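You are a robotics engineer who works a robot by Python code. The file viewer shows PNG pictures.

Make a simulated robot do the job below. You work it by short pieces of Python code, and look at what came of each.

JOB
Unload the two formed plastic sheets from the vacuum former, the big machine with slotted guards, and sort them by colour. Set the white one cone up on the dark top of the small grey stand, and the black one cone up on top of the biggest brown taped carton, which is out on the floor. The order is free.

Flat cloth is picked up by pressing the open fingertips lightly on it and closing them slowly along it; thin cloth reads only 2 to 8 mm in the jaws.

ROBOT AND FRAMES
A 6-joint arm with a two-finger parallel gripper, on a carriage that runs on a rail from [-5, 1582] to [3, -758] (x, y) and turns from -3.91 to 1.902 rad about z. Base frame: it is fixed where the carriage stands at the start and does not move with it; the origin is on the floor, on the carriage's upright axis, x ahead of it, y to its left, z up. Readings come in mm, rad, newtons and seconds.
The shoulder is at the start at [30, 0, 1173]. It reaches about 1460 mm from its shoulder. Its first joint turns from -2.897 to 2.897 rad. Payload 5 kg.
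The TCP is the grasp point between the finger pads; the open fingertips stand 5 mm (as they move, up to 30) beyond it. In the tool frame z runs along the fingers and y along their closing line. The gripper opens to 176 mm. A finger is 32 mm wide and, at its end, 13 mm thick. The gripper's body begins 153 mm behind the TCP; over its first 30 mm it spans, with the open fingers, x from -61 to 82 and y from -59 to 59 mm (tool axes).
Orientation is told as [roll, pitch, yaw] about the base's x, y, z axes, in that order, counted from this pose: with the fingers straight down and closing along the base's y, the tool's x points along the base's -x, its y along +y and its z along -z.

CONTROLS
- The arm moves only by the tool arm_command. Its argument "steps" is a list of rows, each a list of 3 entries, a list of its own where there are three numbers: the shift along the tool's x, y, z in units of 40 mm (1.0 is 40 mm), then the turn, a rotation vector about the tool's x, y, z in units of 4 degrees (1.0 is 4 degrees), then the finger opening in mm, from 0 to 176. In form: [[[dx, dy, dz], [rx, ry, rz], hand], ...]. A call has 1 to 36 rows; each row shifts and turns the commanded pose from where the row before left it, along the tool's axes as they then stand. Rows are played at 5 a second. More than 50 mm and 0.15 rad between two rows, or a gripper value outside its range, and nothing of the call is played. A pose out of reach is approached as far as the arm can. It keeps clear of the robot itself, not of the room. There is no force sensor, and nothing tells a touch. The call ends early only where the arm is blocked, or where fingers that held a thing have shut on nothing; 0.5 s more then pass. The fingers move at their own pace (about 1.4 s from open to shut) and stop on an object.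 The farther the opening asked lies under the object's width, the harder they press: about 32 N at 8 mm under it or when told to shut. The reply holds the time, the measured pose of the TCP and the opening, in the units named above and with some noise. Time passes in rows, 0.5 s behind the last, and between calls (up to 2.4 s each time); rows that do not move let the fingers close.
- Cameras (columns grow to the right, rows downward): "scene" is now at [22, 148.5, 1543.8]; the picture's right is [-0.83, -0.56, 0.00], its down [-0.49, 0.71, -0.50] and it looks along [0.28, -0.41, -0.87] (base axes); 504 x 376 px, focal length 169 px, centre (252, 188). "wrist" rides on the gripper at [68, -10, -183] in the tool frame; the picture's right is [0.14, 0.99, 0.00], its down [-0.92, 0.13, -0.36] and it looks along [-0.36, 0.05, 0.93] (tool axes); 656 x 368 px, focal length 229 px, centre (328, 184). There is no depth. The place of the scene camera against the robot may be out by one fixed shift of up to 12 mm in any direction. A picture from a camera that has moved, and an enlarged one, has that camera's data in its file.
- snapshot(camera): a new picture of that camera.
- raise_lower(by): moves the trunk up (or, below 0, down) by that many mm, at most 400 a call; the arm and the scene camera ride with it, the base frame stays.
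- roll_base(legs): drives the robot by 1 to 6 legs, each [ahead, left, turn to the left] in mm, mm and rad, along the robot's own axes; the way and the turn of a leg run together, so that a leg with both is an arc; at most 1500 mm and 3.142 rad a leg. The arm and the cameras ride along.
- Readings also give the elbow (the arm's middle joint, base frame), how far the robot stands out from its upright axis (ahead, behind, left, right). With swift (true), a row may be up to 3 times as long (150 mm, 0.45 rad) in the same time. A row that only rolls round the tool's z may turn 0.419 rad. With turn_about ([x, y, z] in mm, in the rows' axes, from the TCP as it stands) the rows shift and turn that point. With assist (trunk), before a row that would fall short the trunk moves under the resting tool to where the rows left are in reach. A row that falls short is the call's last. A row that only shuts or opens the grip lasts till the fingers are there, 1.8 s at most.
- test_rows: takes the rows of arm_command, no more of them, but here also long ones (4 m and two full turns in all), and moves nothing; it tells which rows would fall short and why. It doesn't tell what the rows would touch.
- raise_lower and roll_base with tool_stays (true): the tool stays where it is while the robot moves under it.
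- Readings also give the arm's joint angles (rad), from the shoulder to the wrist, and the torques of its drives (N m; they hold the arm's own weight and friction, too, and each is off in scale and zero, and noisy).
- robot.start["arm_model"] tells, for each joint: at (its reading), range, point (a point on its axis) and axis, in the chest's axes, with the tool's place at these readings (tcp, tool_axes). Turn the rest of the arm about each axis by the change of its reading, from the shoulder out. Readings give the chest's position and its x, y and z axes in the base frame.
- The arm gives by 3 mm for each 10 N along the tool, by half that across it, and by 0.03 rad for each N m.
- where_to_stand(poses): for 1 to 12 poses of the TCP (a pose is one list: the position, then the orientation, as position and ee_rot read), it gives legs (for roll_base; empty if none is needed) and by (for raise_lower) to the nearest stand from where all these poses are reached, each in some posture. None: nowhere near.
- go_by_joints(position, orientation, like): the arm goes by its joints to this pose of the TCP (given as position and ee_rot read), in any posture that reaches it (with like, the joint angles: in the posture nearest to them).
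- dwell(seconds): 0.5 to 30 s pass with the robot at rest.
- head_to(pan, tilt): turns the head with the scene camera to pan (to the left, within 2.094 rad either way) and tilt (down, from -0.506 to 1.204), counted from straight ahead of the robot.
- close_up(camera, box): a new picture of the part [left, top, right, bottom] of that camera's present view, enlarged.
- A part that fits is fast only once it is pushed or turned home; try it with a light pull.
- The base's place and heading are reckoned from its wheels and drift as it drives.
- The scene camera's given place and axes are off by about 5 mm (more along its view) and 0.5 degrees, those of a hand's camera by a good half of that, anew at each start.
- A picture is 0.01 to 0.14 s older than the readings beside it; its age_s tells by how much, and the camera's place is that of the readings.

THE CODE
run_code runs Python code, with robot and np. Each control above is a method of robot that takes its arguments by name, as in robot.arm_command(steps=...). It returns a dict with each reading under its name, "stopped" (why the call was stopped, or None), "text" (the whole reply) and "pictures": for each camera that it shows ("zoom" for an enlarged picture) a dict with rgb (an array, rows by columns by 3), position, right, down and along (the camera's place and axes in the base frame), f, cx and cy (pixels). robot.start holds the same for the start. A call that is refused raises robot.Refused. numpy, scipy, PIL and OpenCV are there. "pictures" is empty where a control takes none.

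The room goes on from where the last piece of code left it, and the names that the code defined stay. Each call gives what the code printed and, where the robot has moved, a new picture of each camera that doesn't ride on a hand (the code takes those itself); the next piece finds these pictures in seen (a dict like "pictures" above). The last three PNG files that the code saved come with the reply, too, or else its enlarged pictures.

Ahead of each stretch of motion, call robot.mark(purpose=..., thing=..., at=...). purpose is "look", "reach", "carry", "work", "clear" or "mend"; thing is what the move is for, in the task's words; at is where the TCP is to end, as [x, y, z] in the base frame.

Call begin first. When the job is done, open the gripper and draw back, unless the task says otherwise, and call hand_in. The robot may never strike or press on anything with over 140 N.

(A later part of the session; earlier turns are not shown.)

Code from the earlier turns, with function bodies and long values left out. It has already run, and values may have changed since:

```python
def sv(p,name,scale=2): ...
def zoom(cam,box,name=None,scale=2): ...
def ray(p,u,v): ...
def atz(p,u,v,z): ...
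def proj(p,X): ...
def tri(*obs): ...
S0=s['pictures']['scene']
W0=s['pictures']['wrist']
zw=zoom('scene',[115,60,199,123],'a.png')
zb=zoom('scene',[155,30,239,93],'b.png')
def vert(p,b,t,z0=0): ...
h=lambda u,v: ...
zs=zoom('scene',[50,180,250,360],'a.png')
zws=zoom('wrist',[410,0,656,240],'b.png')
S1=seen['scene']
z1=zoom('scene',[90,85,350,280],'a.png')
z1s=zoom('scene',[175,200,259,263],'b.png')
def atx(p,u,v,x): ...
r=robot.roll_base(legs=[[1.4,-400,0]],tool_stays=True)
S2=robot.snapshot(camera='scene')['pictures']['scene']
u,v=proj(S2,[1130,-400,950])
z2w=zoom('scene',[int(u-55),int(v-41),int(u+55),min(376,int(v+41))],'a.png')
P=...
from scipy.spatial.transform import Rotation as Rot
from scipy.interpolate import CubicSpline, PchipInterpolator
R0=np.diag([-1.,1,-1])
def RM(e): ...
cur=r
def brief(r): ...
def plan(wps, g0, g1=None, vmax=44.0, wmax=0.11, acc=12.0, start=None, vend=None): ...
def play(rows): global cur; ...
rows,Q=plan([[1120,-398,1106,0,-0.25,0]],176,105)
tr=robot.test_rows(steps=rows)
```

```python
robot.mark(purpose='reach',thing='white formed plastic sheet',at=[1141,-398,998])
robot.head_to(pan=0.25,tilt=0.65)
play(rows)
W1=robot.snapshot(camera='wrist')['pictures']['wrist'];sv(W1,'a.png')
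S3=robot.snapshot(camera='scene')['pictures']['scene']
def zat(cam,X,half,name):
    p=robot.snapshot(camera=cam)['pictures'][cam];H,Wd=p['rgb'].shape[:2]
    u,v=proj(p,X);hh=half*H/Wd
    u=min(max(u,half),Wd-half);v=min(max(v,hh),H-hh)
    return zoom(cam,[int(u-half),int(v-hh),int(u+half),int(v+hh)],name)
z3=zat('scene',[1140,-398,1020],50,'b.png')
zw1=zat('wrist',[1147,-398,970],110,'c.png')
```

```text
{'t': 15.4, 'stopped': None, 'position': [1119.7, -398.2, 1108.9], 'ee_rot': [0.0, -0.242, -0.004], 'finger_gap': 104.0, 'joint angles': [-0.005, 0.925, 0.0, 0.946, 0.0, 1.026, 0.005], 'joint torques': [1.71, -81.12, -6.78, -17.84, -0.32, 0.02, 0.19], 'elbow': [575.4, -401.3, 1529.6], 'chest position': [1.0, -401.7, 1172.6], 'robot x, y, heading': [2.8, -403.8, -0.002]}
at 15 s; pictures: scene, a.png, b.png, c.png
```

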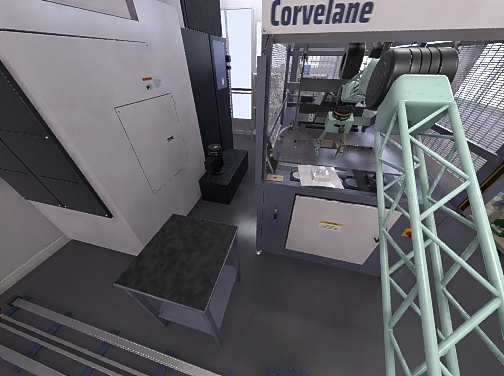

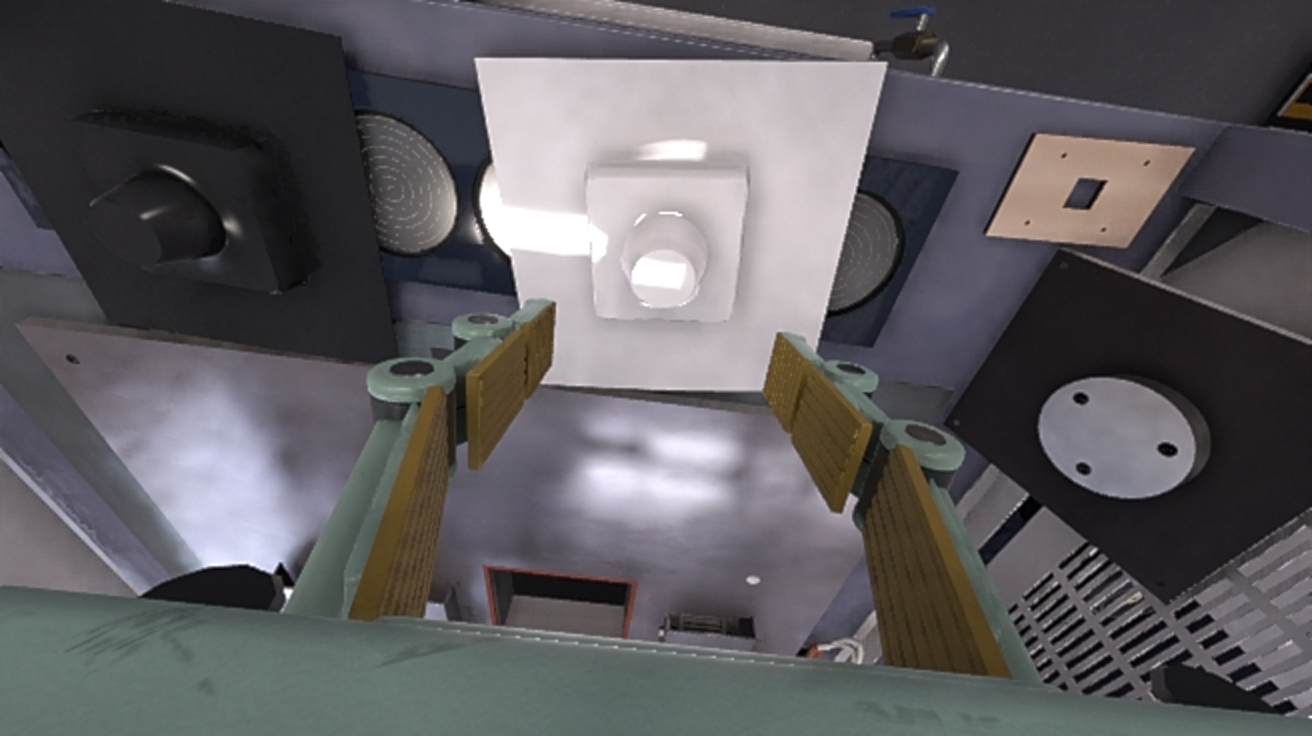

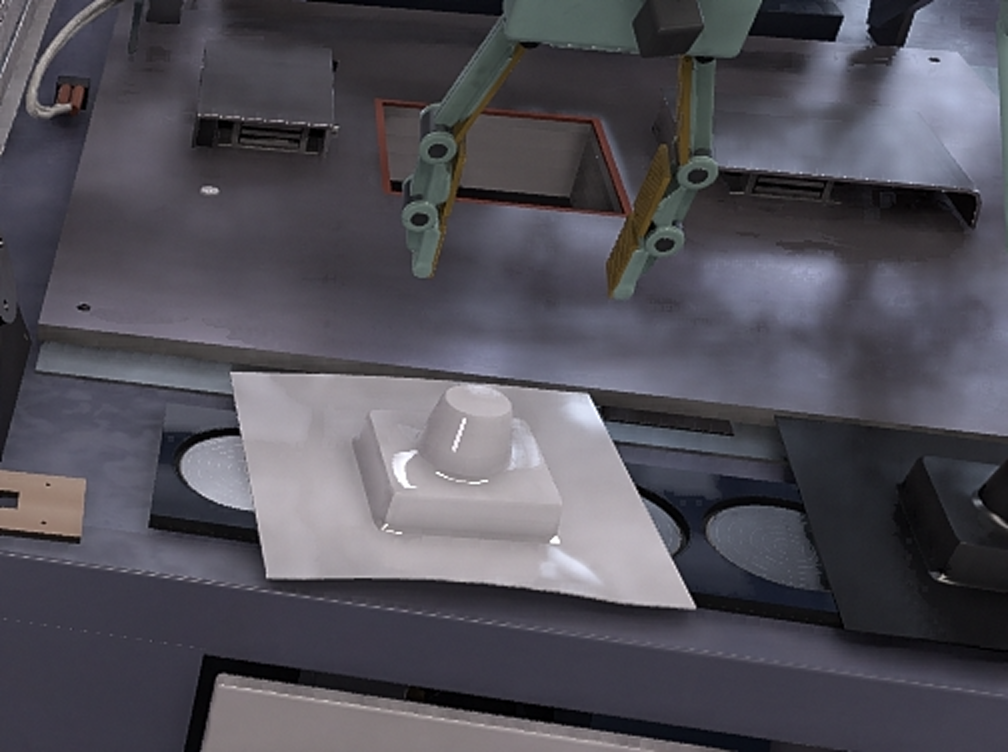

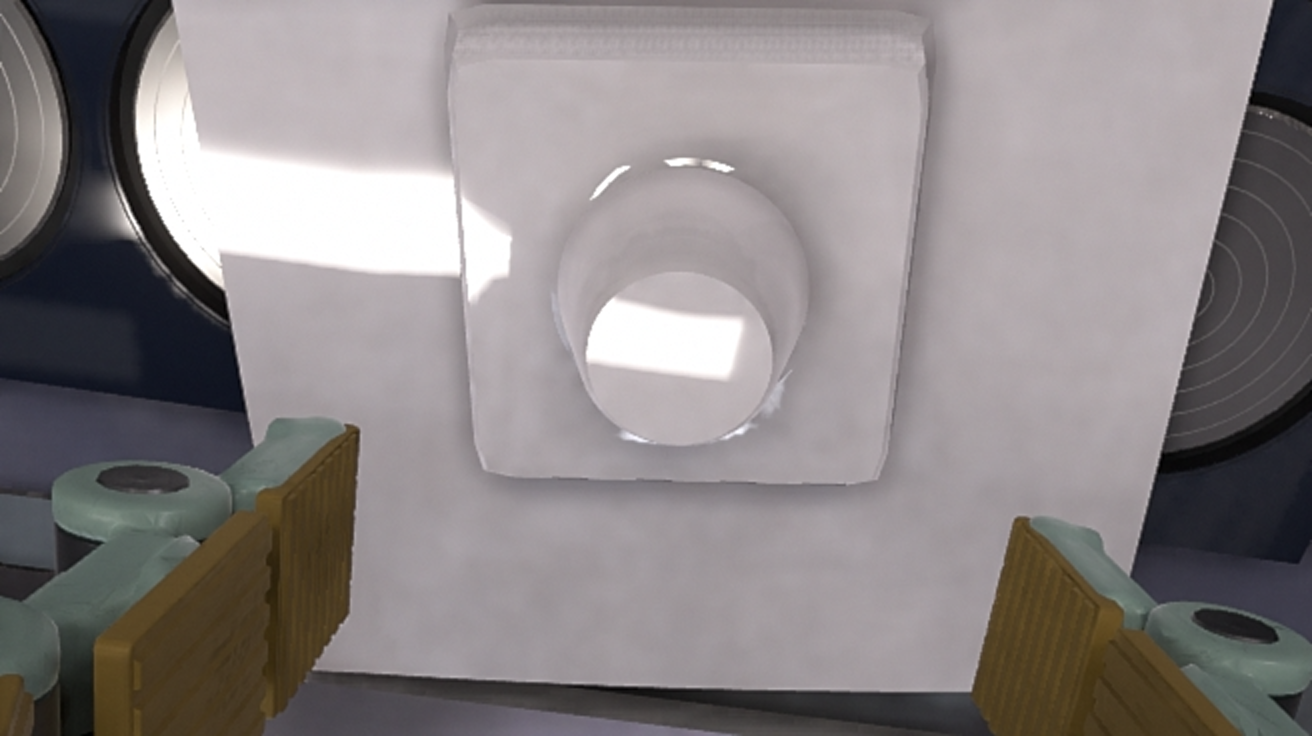

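```python
print('top',tri((zw1,*h(679,358)),(z3,*h(478,400))),tri((zw1,*h(679,358)),(z1s,*h(366,341)),(z2w,*h(485,296)),(z3,*h(478,400))))
print('NL',tri((W1,*h(887,62)),(z3,*h(267,578))),'NR',tri((W1,*h(474,58)),(z3,*h(696,609))))
a,b=atz(zw1,*h(586,358),1004),atz(zw1,*h(773,358),1004);print('top d',np.linalg.norm(a-b),(a+b)/2)
a,b=atz(zw1,*h(558,290),960),atz(zw1,*h(809,290),960);print('base d',np.linalg.norm(a-b),(a+b)/2)
def tool(X): return RM(cur['ee_rot']).T@(np.array(X)-np.array(cur['position']))
def aty_tool(p,u,v,y):
    o,d=ray(p,u,v);o=tool(o);d=RM(cur['ee_rot']).T@d
    return (o+d*(y-o[1])/d[1]).round(1)
print(aty_tool(zw1,*h(359,428),-52),aty_tool(zw1,*h(349,615),-52),aty_tool(zw1,*h(1015,519),52),aty_tool(zw1,*h(973,697),52),aty_tool(zw1,*h(275,492),-52),aty_tool(zw1,*h(1103,605),52))
X,e=tri((zw1,*h(359,428)),(z3,*h(609,296)));print(tool(X),e)
X,e=tri((zw1,*h(1015,519)),(z3,*h(436,276)));print(tool(X),e)
print('black',tri((W1,*h(341,37)),(z3,*h(843,628)),(z1s,*h(754,378))),tri((W1,*h(128,232)),(z1s,*h(783,175))))
z3s=zoom('scene',[100,200,260,320],'a.png')
zwb=zoom('wrist',[0,40,200,152],'b.png')
```

```text
top (array([1128.1, -388.7, 1009.5]), [7.5, 7.5]) (array([1127.4, -390.4, 1013. ]), [6.3, 3.1, 5.2, 9.4])
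NL (array([1002.9, -269.2,  930.1]), [8.2, 8.2]) NR (array([1031.7, -524.1,  937.4]), [2.8, 2.8])
top d 39.32745212784021 [1127.873 -395.499 1004.   ]
base d 59.669873225915055 [1130.008 -395.044  960.   ]
[  8.4 -52.   44.4] [-26.5 -52.   45.9] [16.5 52.  12.5] [-12.6  52.   11.6] [ 12.9 -52.  -11.2] [ 18.2  52.  -28.8]
[ 20.286 -38.083  -3.977] [4.9, 4.9]
[13.303 58.055  6.605] [8.6, 8.6]
black (array([1029. , -607.1,  942. ]), [4.0, 4.3, 7.9]) (array([1142.5, -726.9, 1013.6]), [9.8, 9.8])
at 15 s; pictures: a.png, b.png
```

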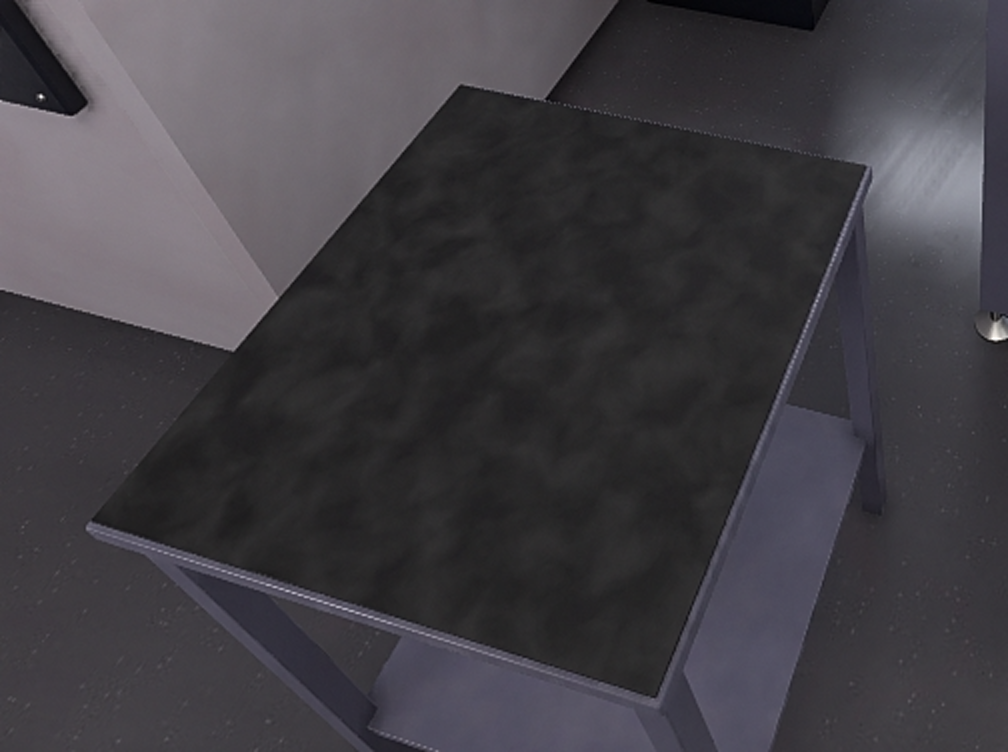

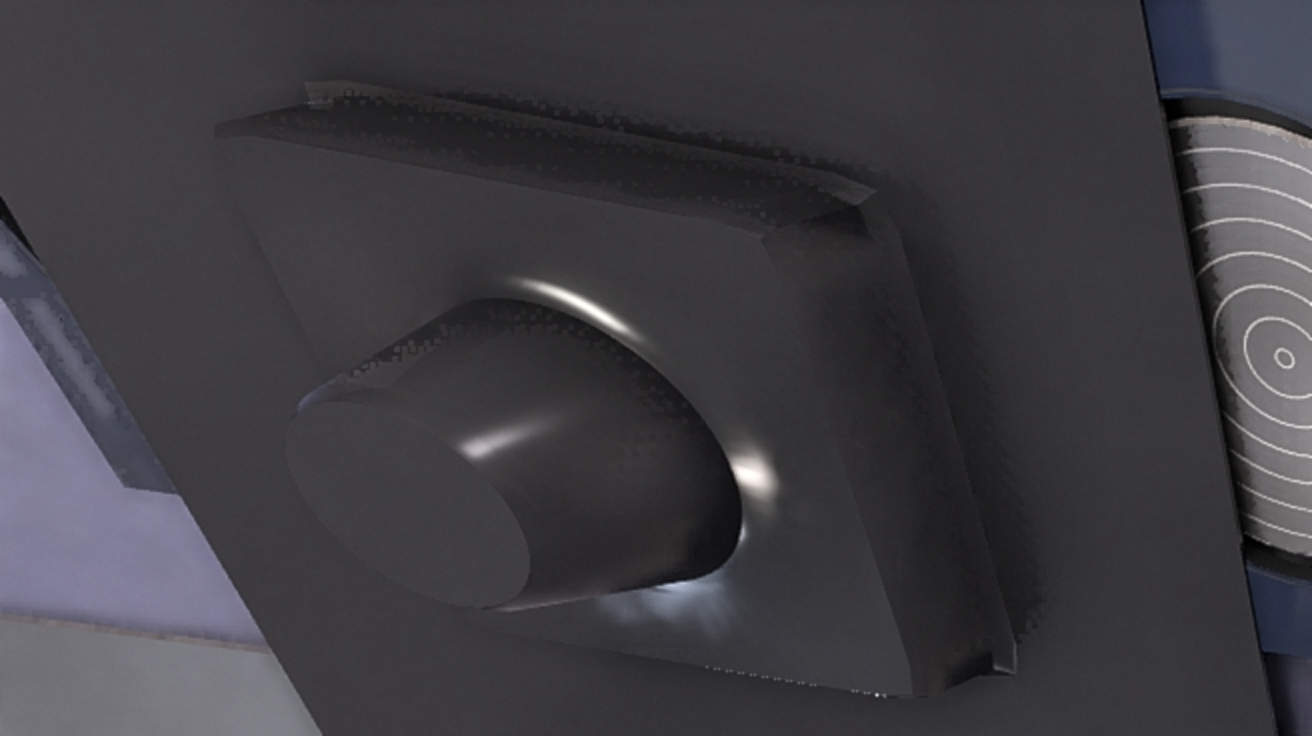

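```python
from scipy.optimize import least_squares
OBS=[]
def ob(n,*L):
    for cam,p,uv in L: OBS.append((n,cam,p,np.array(uv,float)))
S_,W_='s','w'
for n,(a,b,c) in P.items(): ob(n,(S_,zw,h(*a)),(S_,z1s,h(*b)),(S_,z2w,h(*c)))
ob('wtop',(W_,zw1,h(679,358)),(S_,z3,h(478,400)))
ob('wNL',(W_,W1,h(887,62)),(S_,z3,h(267,578)));ob('wNR',(W_,W1,h(474,58)),(S_,z3,h(696,609)))
ob('wFL',(S_,z3,h(230,372)));ob('wFR',(S_,z3,h(589,393)));ob('bFL',(S_,z3,h(774,416)))
ob('plateT',(S_,z3,h(150,513)),(W_,W1,h(958,171)))
ob('bNL',(W_,W1,h(341,37)),(S_,z3,h(843,628)),(S_,z1s,h(754,378)),(S_,zb,h(448,573)))
ob('btop',(W_,zwb,h(408,503)),(S_,z1s,h(783,175)),(S_,zb,h(414,276)))
ob('bFR',(W_,W1,h(111,324)),(S_,z1s,h(831,157)),(S_,zb,h(474,263)))
ob('hole',(W_,W1,h(72,359)),(S_,z1s,h(834,119)),(S_,zb,h(470,203)),(S_,z3,h(934,60)))
ob('woodNR',(W_,W1,h(1033,134)),(S_,zw,h(238,686)),(S_,z1s,h(53,708)),(S_,z3,h(80,537)))
ob('woodFR',(W_,W1,h(987,235)),(S_,zw,h(136,635)),(S_,z3,h(85,478)))
ob('st1',(S_,zs,h(787,240)),(W_,zws,h(1204,53)),(S_,z3s,h(656,696)))
ob('st2',(S_,zs,h(516,41)),(W_,zws,h(908,649)),(S_,z3s,h(866,165)))
ob('st3',(S_,zs,h(164,359)),(S_,z3s,h(461,85)))
ob('st4',(S_,zs,h(445,686)),(S_,z3s,h(91,520)))
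ob('foot',(S_,zs,h(620,96)),(W_,zws,h(521,604)),(S_,z3s,h(994,325)))
ob('doorTL',(S_,zw,h(527,722)),(S_,z3,h(216,673)),(W_,W0,(396,301)))
pose1=(np.array(cur['position']),RM(cur['ee_rot']))
TIPS=[(W_,zw1,h(359,428),1,-1),(W_,zw1,h(349,615),-1,-1),(W_,zw1,h(1015,519),1,1),(W_,zw1,h(973,697),-1,1),(S_,z3,h(609,296),1,-1),(S_,z3,h(436,276),1,1)]
def cam_model(c,cam,p):
    A=np.array([p['right'],p['down'],p['along']]).T
    q=c[0:8] if cam=='s' else c[8:16]
    o=np.array(p['position'])+A@q[:3]
    if cam=='s': o=o+Rot.from_euler('z',p.get('heading',0)).apply(c[16:19])
    return o,A@Rot.from_rotvec(q[3:6]).as_matrix(),q[6],q[7]
def cproj(c,cam,p,X):
    o,A,df,k1=cam_model(c,cam,p)
    if p['position'][1]<-100 and p is not W0 and p is not zws: o=o+c[21:24]
    q=A.T@(np.array(X)-o);m=q[:2]/q[2]
    return np.array([p['cx'],p['cy']])+p['f']*(1+df)*m*(1+k1*(m@m))
def catz(c,cam,p,uv,z):
    x0=atz(p,*uv,z)[:2]
    return np.r_[least_squares(lambda x:cproj(c,cam,p,[x[0],x[1],z])-np.array(uv),x0).x,z].round(1)
def BA(dist=1.0,verbose=True):
    names=sorted({o[0] for o in OBS})
    X0=np.array([tri(*[(p,*uv) for n_,_,p,uv in OBS if n_==n])[0] for n in names])
    sig=np.array([3,3,5,.006,.006,.006,.01*dist,.01*dist, 2,2,3,.004,.004,.004,.01*dist,.01*dist, 5,5,5, 4,1.5, 1,4,.5])
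    mu=np.zeros(24);mu[19]=24;mu[20]=16
    def res(x):
        c=x[:24];X=x[24:].reshape(-1,3);R=[(c-mu)/sig]
        for n,cam,p,uv in OBS: R.append((cproj(c,cam,p,X[names.index(n)])-uv)/np.hypot(0.7,p['f']*0.0012))
        for cam,p,uv,sx,sy in TIPS: R.append((cproj(c,cam,p,pose1[0]+c[21:24]+pose1[1]@np.array([sx*c[20],sy*52,c[19]]))-uv)/2.)
        return np.concatenate(R)
    f=least_squares(res,np.r_[mu,X0.ravel()],x_scale=np.r_[sig,np.ones(X0.size)*5],loss='soft_l1')
    c=f.x[:24];X=dict(zip(names,f.x[24:].reshape(-1,3)))
    sd=np.sqrt(np.diag(np.linalg.inv(f.jac.T@f.jac)))[24:].reshape(-1,3)
    if verbose:
        print('cost',f.cost,len(f.fun),'c',c)
        for i,n in enumerate(names): print(n,(X[n]-c[21:24]).round(1),sd[i].round(1))
    return c,X
c0,X0_=BA(1e-3);c1,X1_=BA(1)
```

```text
cost 292.44609013989174 210 c [ 0.733  7.009 -6.268 -0.009  0.    -0.    -0.    -0.    -2.674 -1.589
 -1.877  0.002 -0.003  0.    -0.    -0.    -3.474 -8.131 -3.573 23.183
 15.637 -0.271 -0.642 -0.044]
bFL [1297.  -638.3  912.6] [7.2 4.1 4.8]
bFR [1292.  -913.7  906. ] [5.1 6.3 5. ]
bNL [1030.1 -624.9  914. ] [1.6 2.6 3.3]
btop [1153.4 -754.1  985.1] [2.3 3.8 3.6]
doorTL [ 996.2 -257.2  828.9] [4.1 1.6 4. ]
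foot [1015.7   -8.6    8.6] [ 7.8  3.7 12.9]
hole [1317.3 -936.2  930.2] [10.  14.6  8.6]
plate [1054.7 -197.   901.4] [4.1 1.6 4. ]
plateT [1053.5 -197.5  912.3] [1.8 1.5 3.2]
st1 [257.6  80.5 716.6] [2.4 2.  4.5]
st2 [727.6  83.1 716.8] [2.8 2.2 4.5]
st3 [726.7 552.7 715.1] [6.3 5.2 8.4]
st4 [254.5 546.8 722.7] [3.  4.6 7.1]
wFL [1261.  -242.3  914.1] [5.3 1.8 4.1]
wFR [1295.9 -506.7  913.1] [6.7 3.3 4.6]
wNL [ 997.5 -275.5  913.4] [1.6 1.5 3.2]
wNR [1030.3 -539.9  913. ] [1.6 2.1 3.3]
wbox [1070.8 -348.5  914.3] [4.6 2.2 4.1]
wboxF [1180.4 -332.2  916.3] [5.8 2.3 4.3]
wboxFT [1182.6 -338.8  939.1] [5.5 2.3 4.2]
wboxR [1090.4 -462.2  911.9] [5.1 2.9 4.3]
wboxT [1078.4 -353.   940.4] [5.1 2.3 4.1]
woodFR [1095.4 -148.8  906.6] [1.9 1.6 3.3]
woodNR [1024.8 -153.5  905. ] [1.8 1.4 3.2]
wtop [1134.4 -398.5  984.6] [1.6 1.5 3.2]
cost 291.0992179157226 210 c [ 0.104  5.989 -2.238 -0.009  0.001 -0.    -0.002 -0.003 -2.547 -1.134
 -1.025  0.003 -0.004  0.001 -0.006  0.    -3.66  -8.446 -3.406 22.654
 15.628 -0.337 -0.913 -0.031]
bFL [1297.4 -638.8  913.6] [7.4 4.3 5.1]
bFR [1289.5 -911.8  908.8] [5.6 6.4 5.7]
bNL [1029.3 -624.7  915.3] [1.9 2.6 3.6]
btop [1152.3 -753.3  986.8] [2.6 3.8 4. ]
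doorTL [ 995.3 -257.2  830.4] [4.2 1.6 4.3]
foot [1012.9   -8.8   13.1] [ 8.5  3.6 14.4]
hole [1315.2 -935.2  932.5] [ 9.7 14.   8.3]
plate [1053.3 -196.9  903.1] [4.3 1.6 4.3]
plateT [1052.9 -197.5  913.4] [2.  1.5 3.4]
st1 [257.7  79.7 719.5] [3.  2.2 6.8]
st2 [726.3  82.3 719.7] [3.3 2.6 5.6]
st3 [727.9 553.2 715. ] [7.7 5.6 9.3]
st4 [254.2 545.2 725.6] [3.3 4.9 7.7]
wFL [1259.6 -242.1  915.9] [5.5 1.9 4.4]
wFR [1295.7 -506.9  914.3] [7.  3.5 4.8]
wNL [ 997.  -275.6  914.5] [1.8 1.6 3.4]
wNR [1029.7 -539.9  914.2] [1.8 2.2 3.6]
wbox [1070.7 -348.8  915.1] [4.7 2.3 4.3]
wboxF [1179.7 -332.2  917.5] [5.9 2.4 4.6]
wboxFT [1182.2 -338.8  940.3] [5.7 2.4 4.5]
wboxR [1090.6 -462.7  912.5] [5.3 3.  4.6]
wboxT [1078.4 -353.3  941.2] [5.2 2.4 4.4]
woodFR [1094.7 -149.   907.8] [2.2 1.7 3.6]
woodNR [1024.3 -153.7  906.1] [2.  1.5 3.5]
wtop [1133.7 -398.6  985.9] [1.8 1.6 3.4]
at 15 s; pictures: none, as the robot has not moved
```

```python
def showres(c,X,th=1.5):
    out=[]
    for i,(n,cam,p,uv) in enumerate(OBS):
        e=(cproj(c,cam,p,X[n])-uv)/np.hypot(0.7,p['f']*0.0012)
        if np.linalg.norm(e)>th: print(i,n,cam,uv*2,e.round(1))
        out.append(np.linalg.norm(e))
    return out
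e=showres(c1,X1_)
OBS=[o for o in OBS if not (o[0]=='hole' and o[2] is z3)]
c1,X1_=BA(1);e=showres(c1,X1_)
c0,X0_=BA(1e-3)
```

```text
58 bFR s [831. 157.] [-1.7  0.4]
61 hole s [834. 119.] [-2.4 -0.6]
62 hole s [470. 203.] [-3.7 -0.9]
63 hole s [934.  60.] [119.2 151.3]
cost 15.687288900291229 208 c [ 1.324  5.872 -4.135 -0.01  -0.    -0.001 -0.001 -0.    -2.545 -1.349
 -0.947  0.002 -0.004 -0.001 -0.006  0.001 -4.45  -8.653 -2.397 22.767
 15.628 -0.199 -0.574 -0.085]
bFL [1296.  -638.2  913.3] [7.4 4.3 5. ]
bFR [1292.5 -915.1  906.3] [5.5 6.3 5.4]
bNL [1029.9 -625.4  914.4] [1.9 2.6 3.6]
btop [1153.9 -755.4  985.1] [2.6 3.9 3.9]
doorTL [ 994.6 -257.2  830.5] [4.2 1.6 4.3]
foot [1013.6   -8.    10.2] [ 8.4  3.7 14.6]
hole [1329.5 -955.8  920.4] [6.1 6.8 5.4]
plate [1053.3 -197.2  902.5] [4.3 1.6 4.3]
plateT [1052.8 -197.8  913. ] [1.9 1.5 3.4]
st1 [256.8  79.6 718. ] [3.  2.2 6.8]
st2 [725.9  82.6 718.9] [3.2 2.5 5.5]
st3 [725.4 552.2 716.5] [7.6 5.6 9.3]
st4 [253.1 545.6 724.6] [3.2 4.9 7.7]
wFL [1259.4 -242.2  915.3] [5.4 1.9 4.4]
wFR [1294.7 -506.5  914. ] [6.8 3.4 4.8]
wNL [ 997.  -275.9  914. ] [1.8 1.6 3.3]
wNR [1030.1 -540.3  913.4] [1.8 2.2 3.5]
wbox [1069.8 -348.8  915.1] [4.7 2.3 4.3]
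wboxF [1179.1 -332.2  917.2] [5.8 2.4 4.5]
wboxFT [1181.3 -338.8  940.1] [5.6 2.4 4.4]
wboxR [1089.6 -462.5  912.5] [5.3 3.  4.5]
wboxT [1077.5 -353.3  941.2] [5.2 2.4 4.3]
woodFR [1094.6 -149.1  907.4] [2.1 1.7 3.5]
woodNR [1024.2 -153.9  905.7] [2.  1.5 3.4]
wtop [1134.  -398.7  985.2] [1.7 1.6 3.4]
58 bFR s [831. 157.] [-1.5  0.5]
cost 16.122575229058512 208 c [ 1.5    6.059 -5.797 -0.01  -0.001 -0.001 -0.    -0.    -2.594 -1.716
 -1.875  0.001 -0.003 -0.001 -0.    -0.    -4.209 -8.492 -3.154 23.209
 15.641 -0.151 -0.738 -0.091]
bFL [1296.6 -638.3  912.2] [7.3 4.1 4.8]
bFR [1294.3 -916.3  904.3] [5.  6.2 4.8]
bNL [1030.5 -625.5  913.3] [1.6 2.6 3.3]
btop [1154.6 -755.9  984. ] [2.3 3.8 3.6]
doorTL [ 995.1 -257.1  829.4] [4.  1.5 4. ]
foot [1015.9   -8.1    6.3] [ 7.6  3.6 12.6]
hole [1331.5 -957.2  918.3] [5.4 6.6 4.6]
plate [1053.8 -197.1  901.6] [4.1 1.6 4. ]
plateT [1053.4 -197.7  912. ] [1.7 1.5 3.2]
st1 [257.1  80.  716. ] [2.4 2.  4.4]
st2 [726.9  82.9 716.8] [2.7 2.2 4.4]
st3 [726.5 553.2 714.5] [6.4 5.2 8.4]
st4 [253.6 546.9 722.3] [3.  4.6 7.1]
wFL [1260.1 -242.2  914.2] [5.3 1.8 4.1]
wFR [1295.4 -506.7  912.8] [6.6 3.2 4.6]
wNL [ 997.4 -275.8  913. ] [1.6 1.5 3.2]
wNR [1030.6 -540.4  912.3] [1.6 2.1 3.3]
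wbox [1070.2 -348.7  914.1] [4.6 2.2 4.1]
wboxF [1179.7 -332.2  916.2] [5.8 2.3 4.3]
wboxFT [1181.9 -338.8  939. ] [5.5 2.3 4.2]
wboxR [1090.  -462.5  911.5] [5.1 2.9 4.3]
wboxT [1077.8 -353.2  940.2] [5.1 2.3 4.1]
woodFR [1095.2 -149.   906.3] [1.9 1.5 3.3]
woodNR [1024.7 -153.8  904.7] [1.8 1.4 3.2]
wtop [1134.6 -398.6  984.2] [1.5 1.5 3.2]
at 15 s; pictures: none, as the robot has not moved
```

```python
robot.mark(purpose='reach',thing='white formed plastic sheet',at=[1129,-398.5,980])
rows,Q=plan([[1127.5,-398.5,1000,0,-0.245,-0.003]],105,vmax=35,acc=10)
play(rows)
W2=robot.snapshot(camera='wrist')['pictures']['wrist'];sv(W2,'a.png')
z4=zat('scene',[1140,-398,1020],50,'b.png')
zw2=zat('wrist',[1134,-398,970],110,'c.png')
pose2=(np.array(cur['position']),RM(cur['ee_rot']))
for n in ['wNL','wNR','bNL','woodNR','woodFR','plateT','hole']: print(n,2*cproj(c1,'w',W2,X1_[n]))
print(2*cproj(c1,'w',zw2,X1_['wtop']))
```

```text
{'t': 17.3, 'stopped': None, 'position': [1129.4, -399.3, 998.7], 'ee_rot': [-0.004, -0.254, -0.001], 'finger_gap': 104.0, 'joint angles': [-0.005, 1.004, 0.0, 1.014, -0.009, 0.873, 0.01], 'joint torques': [1.83, -82.09, -5.5, -17.43, -0.37, -0.46, 0.64], 'elbow': [601.1, -397.9, 1483.7], 'chest position': [1.0, -401.7, 1172.6], 'robot x, y, heading': [2.8, -403.8, -0.002]}
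wNL [998.611  34.031]
wNR [385.47   30.238]
bNL [185.705  -1.818]
woodNR [1198.113  143.365]
woodFR [1107.971  279.24 ]
plateT [1083.216  194.785]
hole [-80.435 420.23 ]
[671.821 435.842]
at 17 s; pictures: scene, a.png, b.png, c.png
```

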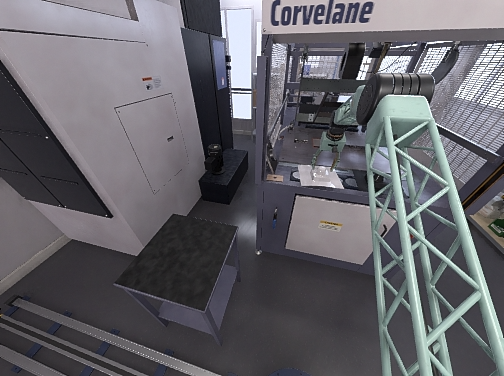

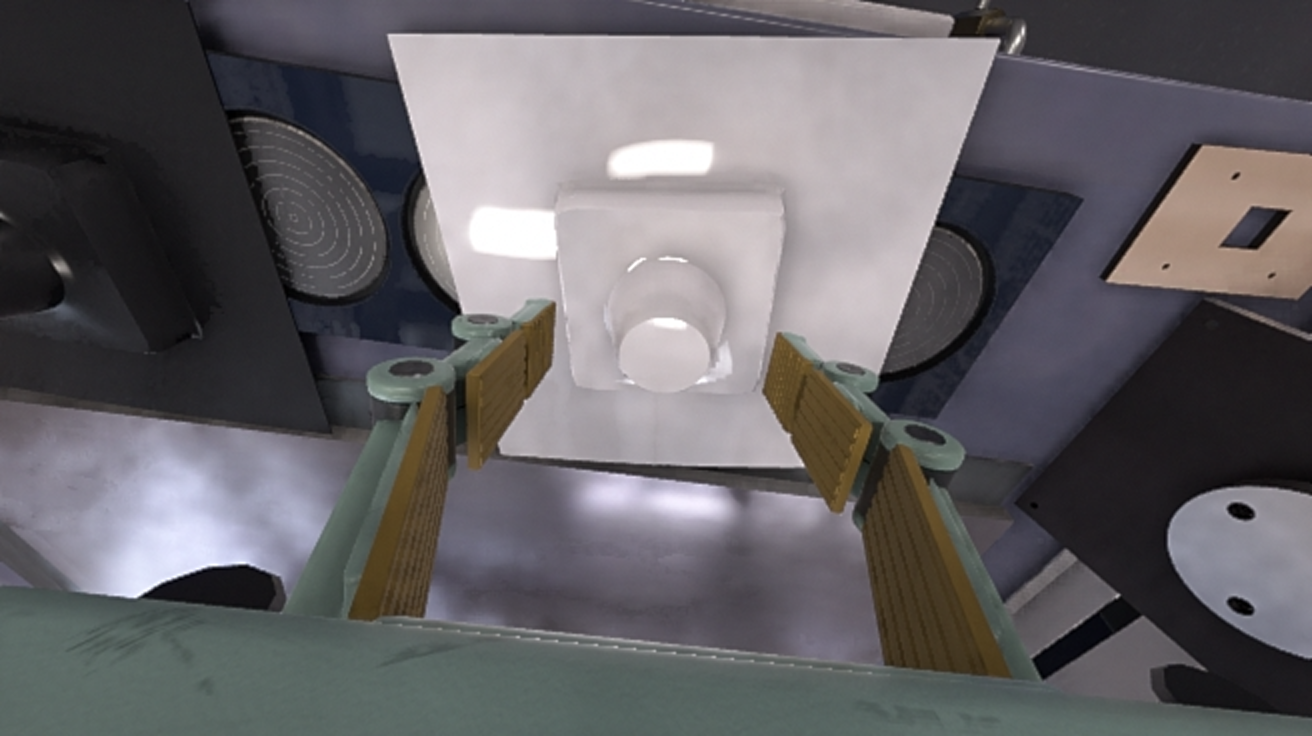

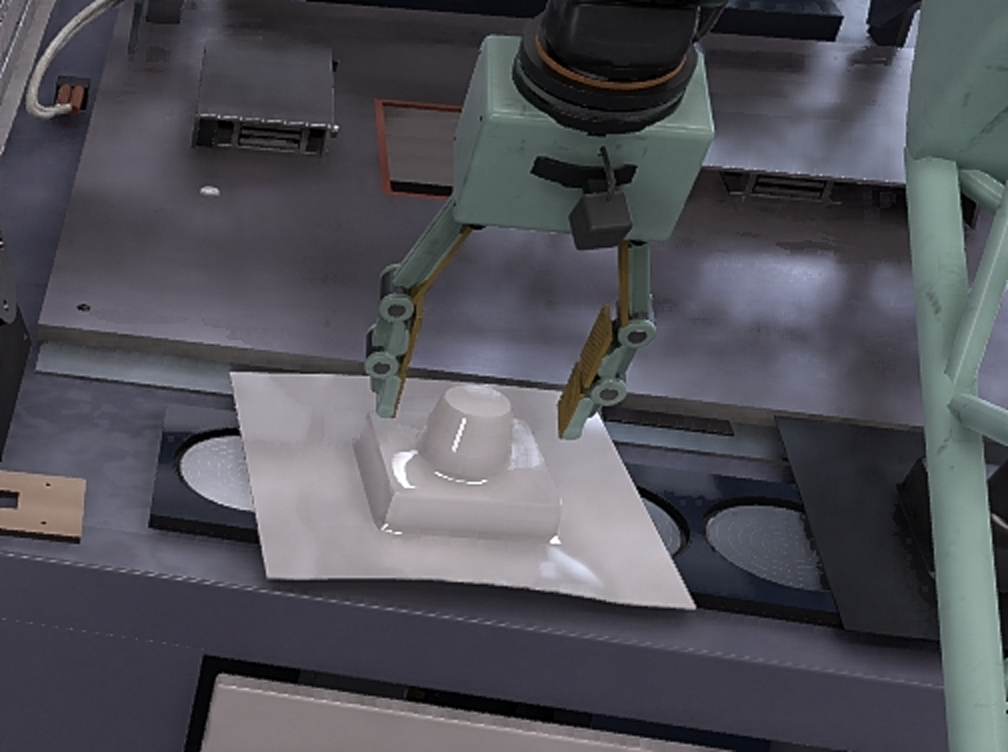

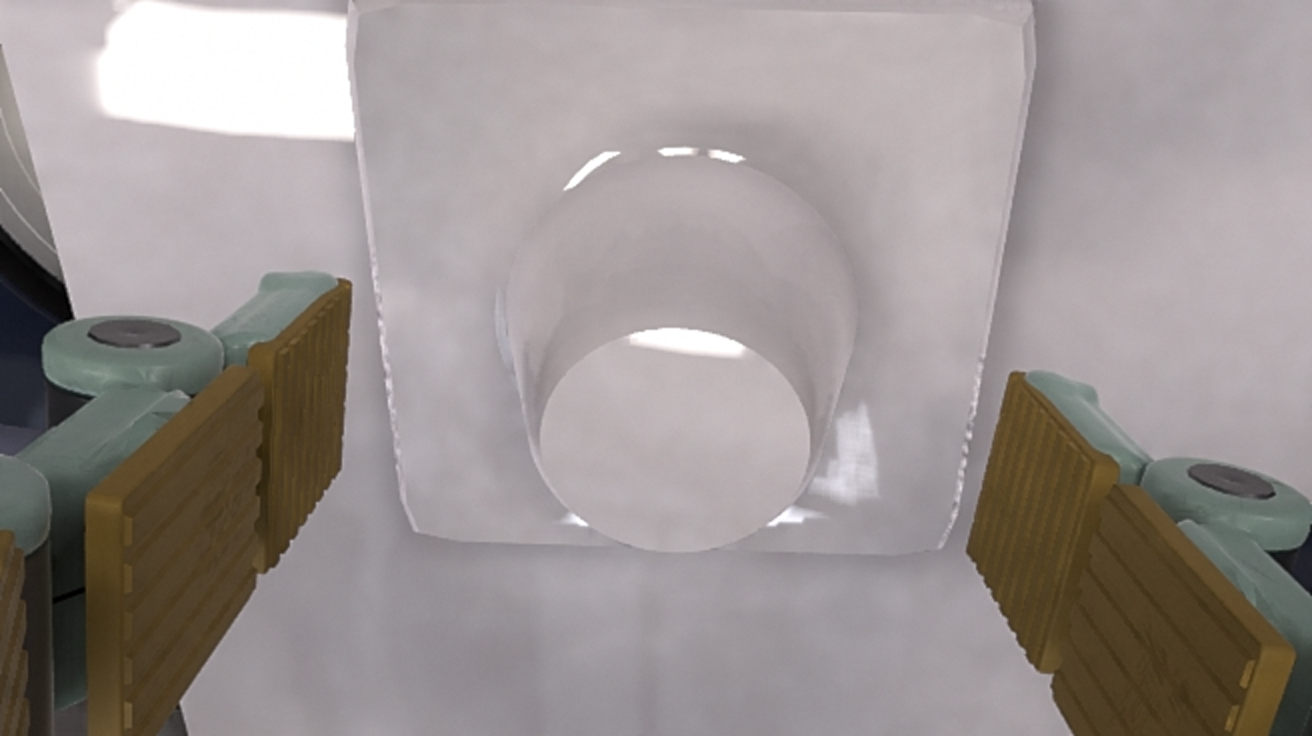

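```python
ob('wNL',(W_,W2,h(1000,39)));ob('wNR',(W_,W2,h(387,34)));ob('wFR',(W_,W2,h(498,453)));ob('woodNR',(W_,W2,h(1199,145)));ob('woodFR',(W_,W2,h(1107,281)));ob('plateT',(W_,W2,h(1083,198)));ob('wtop',(W_,zw2,h(675,437)));ob('bFL',(W_,W2,h(331,432)))
rows,Q=plan([[1129.5,-398.8,980,0,-0.25,-0.001]],105,vmax=20,acc=10)
rows+=[[[0,0,0],[0,0,0],30]]
play(rows)
z5=zat('scene',[1140,-398,1020],50,'b.png')
W3=robot.snapshot(camera='wrist')['pictures']['wrist'];sv(W3,'a.png')
zw3=zat('wrist',[1134,-398,970],110,'c.png')
graspW=cur
```

```text
{'t': 19.1, 'stopped': None, 'position': [1129.3, -398.2, 979.6], 'ee_rot': [0.005, -0.252, -0.002], 'finger_gap': 59.7, 'joint angles': [-0.003, 1.016, 0.0, 1.026, 0.005, 0.848, 0.002], 'joint torques': [2.12, -84.75, -6.61, -17.02, 0.03, -0.42, 0.72], 'elbow': [604.2, -398.6, 1477.5], 'chest position': [1.1, -401.7, 1172.5], 'robot x, y, heading': [2.8, -403.8, -0.002]}
at 19 s; pictures: scene, b.png, a.png, c.png
```

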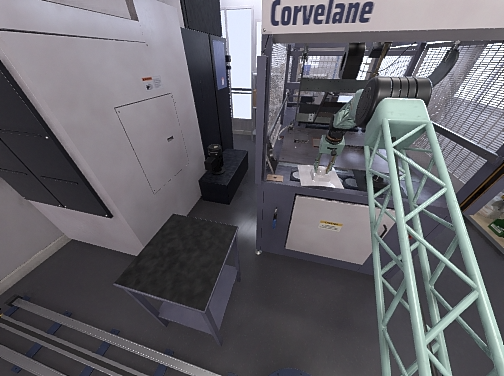

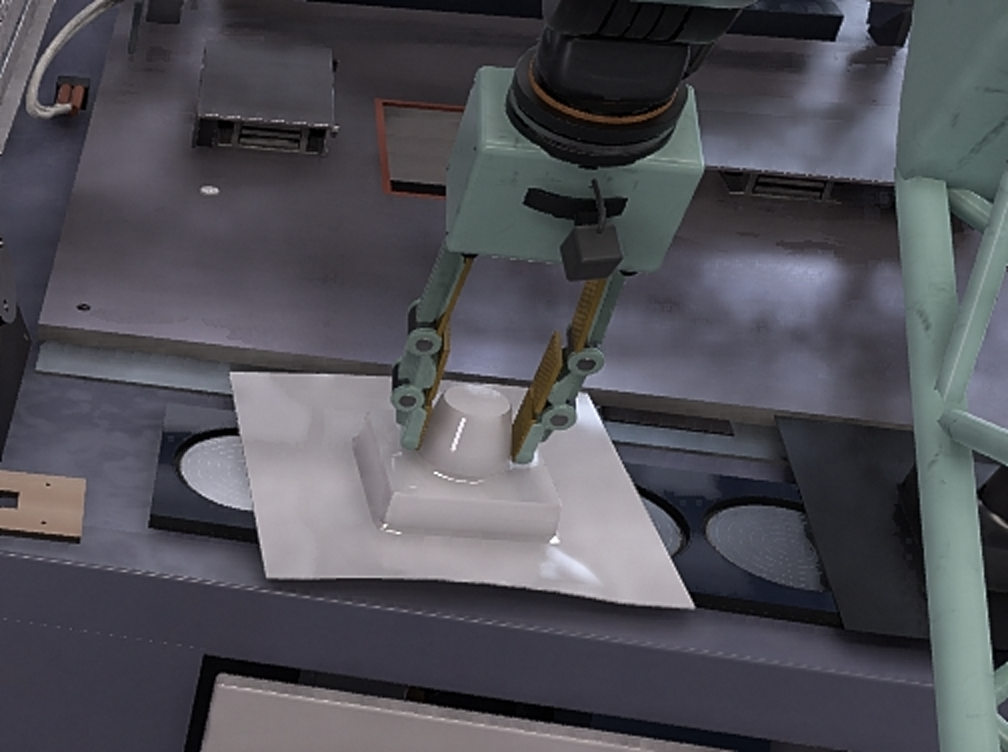

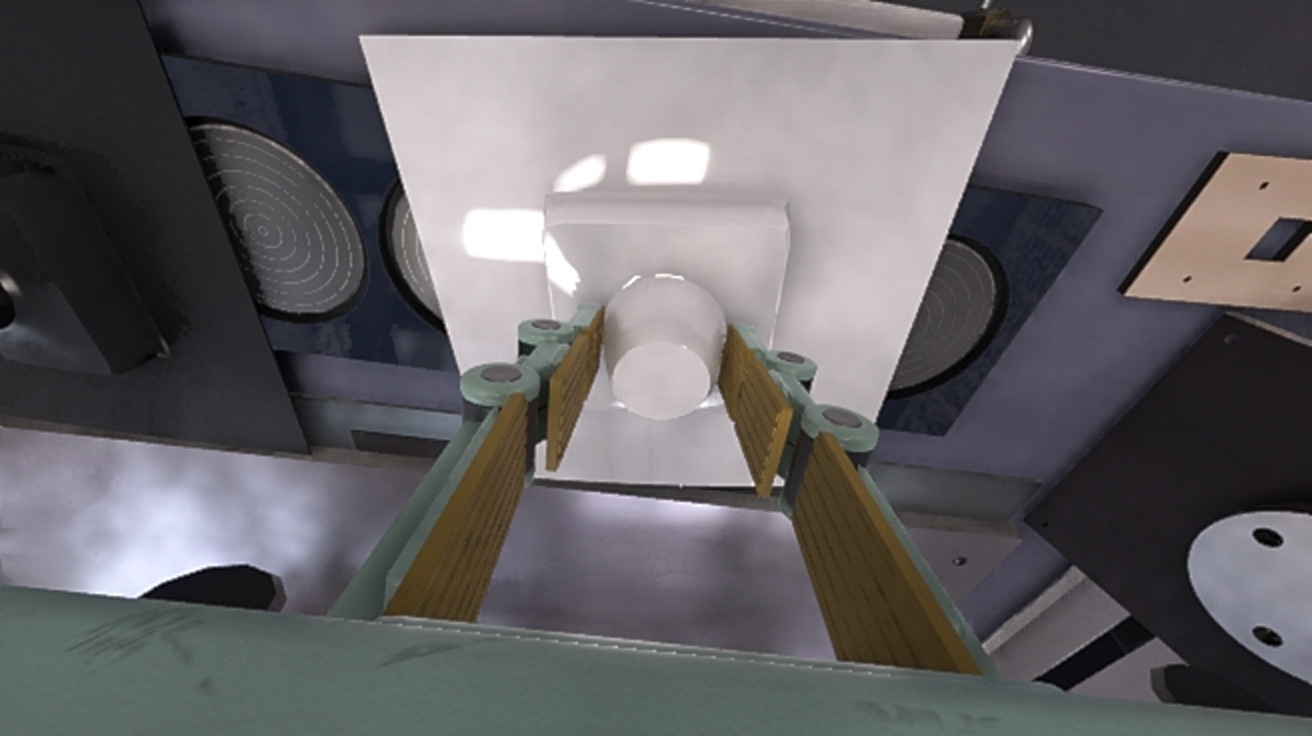

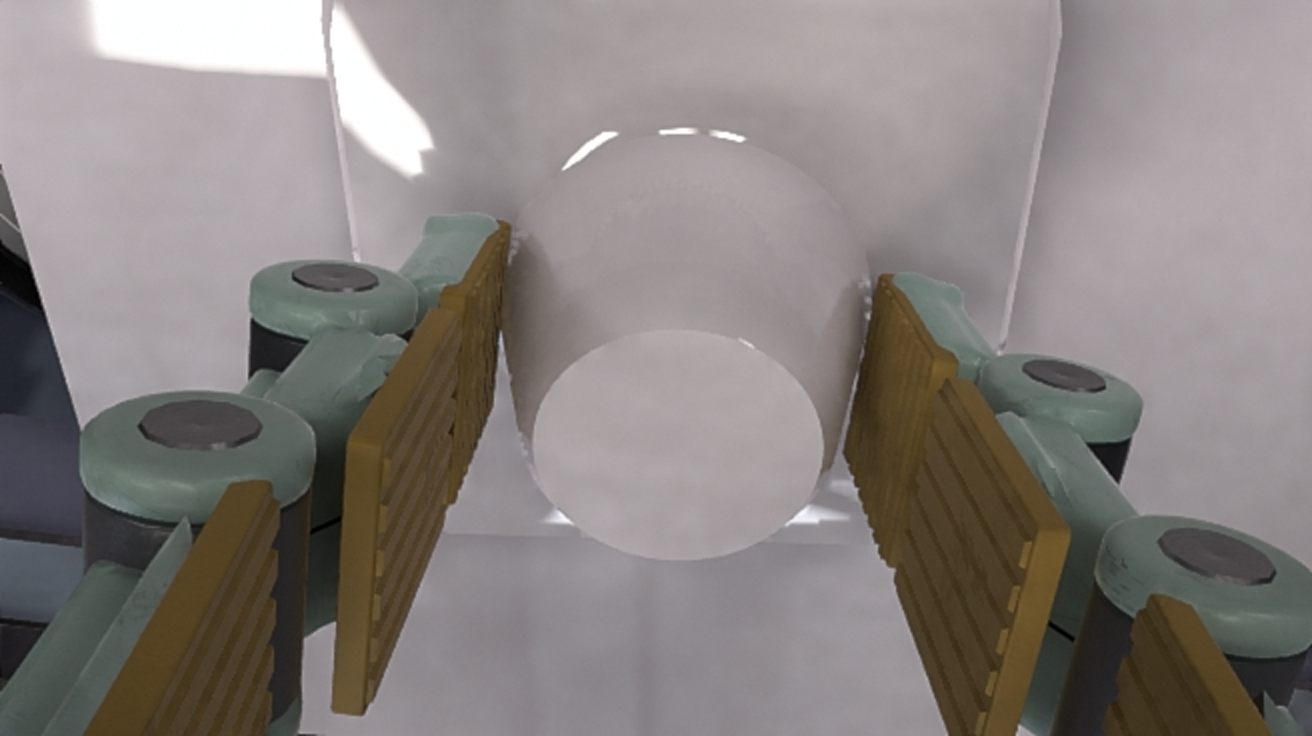

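```python
c1,X1_=BA(0.3,False)
for n in ['wtop','wNL','wNR','btop','bNL','bFL','bFR','st1','st2','st3','st4']: print(n,X1_[n].round(1))
robot.mark(purpose='carry',thing='white formed plastic sheet',at=[496,298,785])
rows,Q=plan([[1120,-398.5,1050,0,-0.25,0]],30,vmax=25,acc=8)
play(rows)
z5=zat('scene',[1140,-398,1020],50,'b.png')
W4=robot.snapshot(camera='wrist')['pictures']['wrist'];sv(W4,'a.png')
```

```text
wtop [1134.2 -398.9  984.7]
wNL [ 997.6 -276.   913.5]
wNR [1031.5 -541.1  912.1]
btop [1155.2 -756.5  983.8]
bNL [1030.9 -626.1  913.4]
bFL [1295.  -637.8  913.1]
bFR [1296.  -917.8  903.6]
st1 [256.8  79.1 717.2]
st2 [725.9  82.3 718.8]
st3 [726.2 552.4 715.6]
st4 [253.5 545.9 723.7]
{'t': 20.8, 'stopped': None, 'position': [1119.6, -398.8, 1049.1], 'ee_rot': [0.0, -0.248, -0.004], 'finger_gap': 59.7, 'joint angles': [-0.005, 0.953, 0.0, 1.011, -0.002, 0.93, 0.005], 'joint torques': [1.34, -82.63, -7.56, -16.41, -0.31, -0.9, 0.54], 'elbow': [586.9, -400.7, 1512.2], 'chest position': [1.2, -401.7, 1172.5], 'robot x, y, heading': [2.8, -403.8, -0.002]}
at 21 s; pictures: scene, b.png, a.png
```

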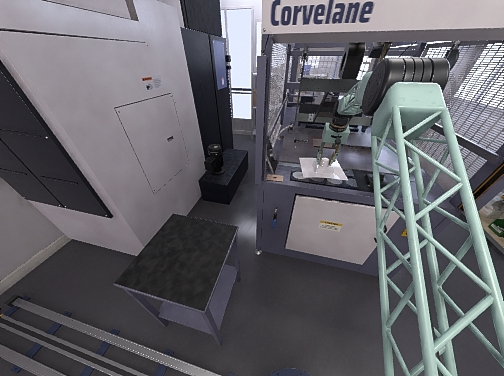

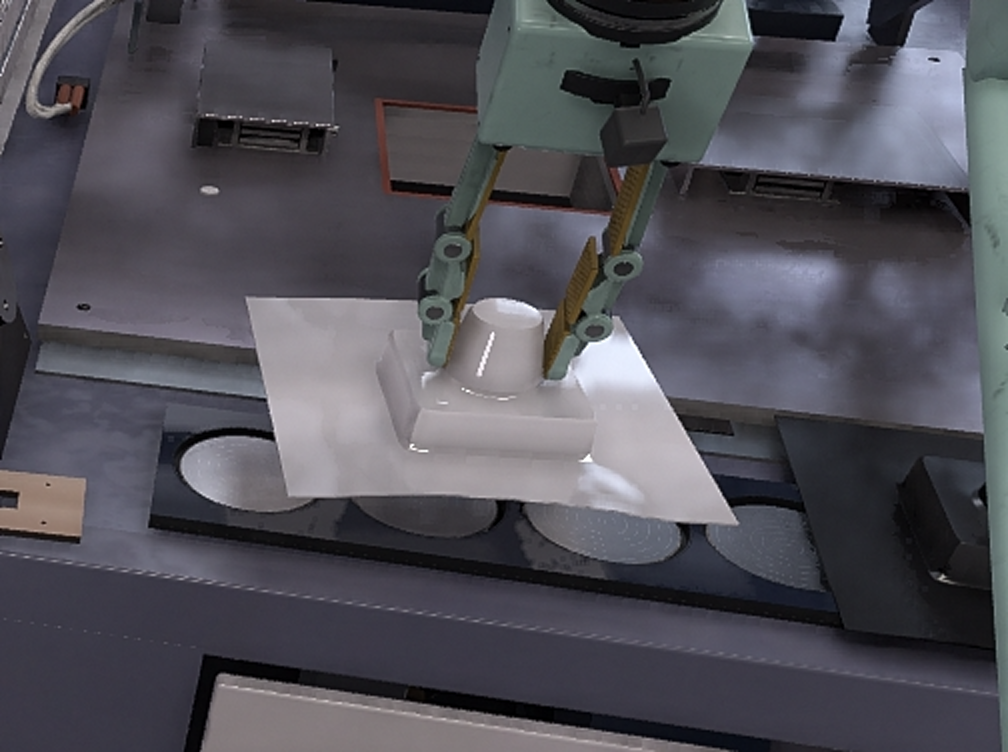

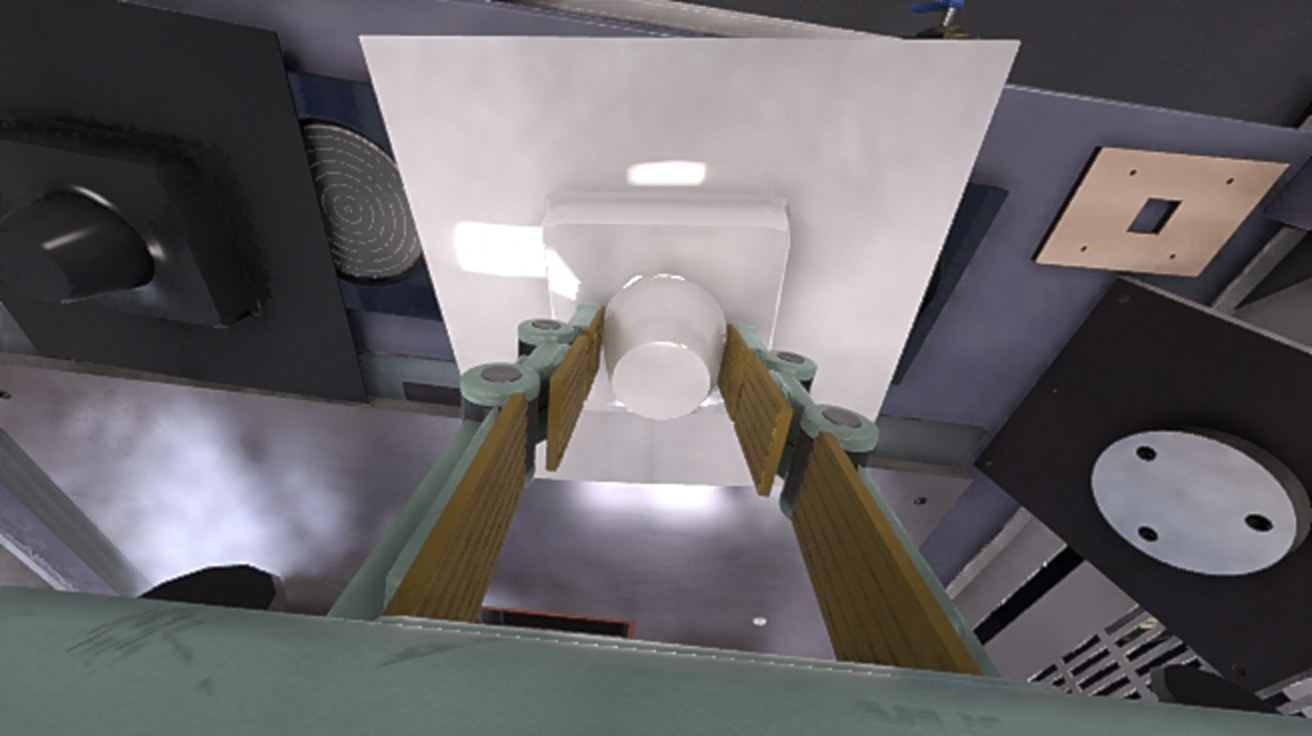

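```python
print(atz(zs,*h(333,633),0))
rows,Q=plan([[820,-365,1050,0,-0.25,0.1],[640,-100,1015,0,-0.25,0.6],[520,220,905,0,-0.25,1.27],[495,297,825,0,-0.25,1.445]],30,acc=10,vend=8)
tr=robot.test_rows(steps=rows);print(len(rows),tr['text'])
if 'every row is in reach' in tr['text']:
    play(rows)
    z6=zat('scene',[490,315,760],90,'b.png')
    W5=robot.snapshot(camera='wrist')['pictures']['wrist'];sv(W5,'a.png')
    for n in ['st1','st2','st3','st4']: print(n,2*cproj(c1,'w',W5,X1_[n]))
```

```text
[699.357 951.168   0.   ]
30 every row is in reach
{'t': 27.2, 'stopped': None, 'position': [492.3, 295.7, 823.7], 'ee_rot': [0.002, -0.247, 1.445], 'finger_gap': 59.7, 'joint angles': [-0.941, 0.871, 0.0, 1.841, 0.515, 0.244, -0.995], 'joint torques': [2.26, -70.79, -7.63, -8.21, 0.31, -0.12, 0.41], 'elbow': [343.5, 22.6, 1556.2], 'chest position': [1.1, -401.6, 1172.6], 'robot x, y, heading': [2.8, -403.8, -0.002]}
st1 [1375.559 -314.972]
st2 [  42.435 -289.375]
st3 [419.145 514.372]
st4 [922.102 535.473]
at 27 s; pictures: scene, b.png, a.png
```

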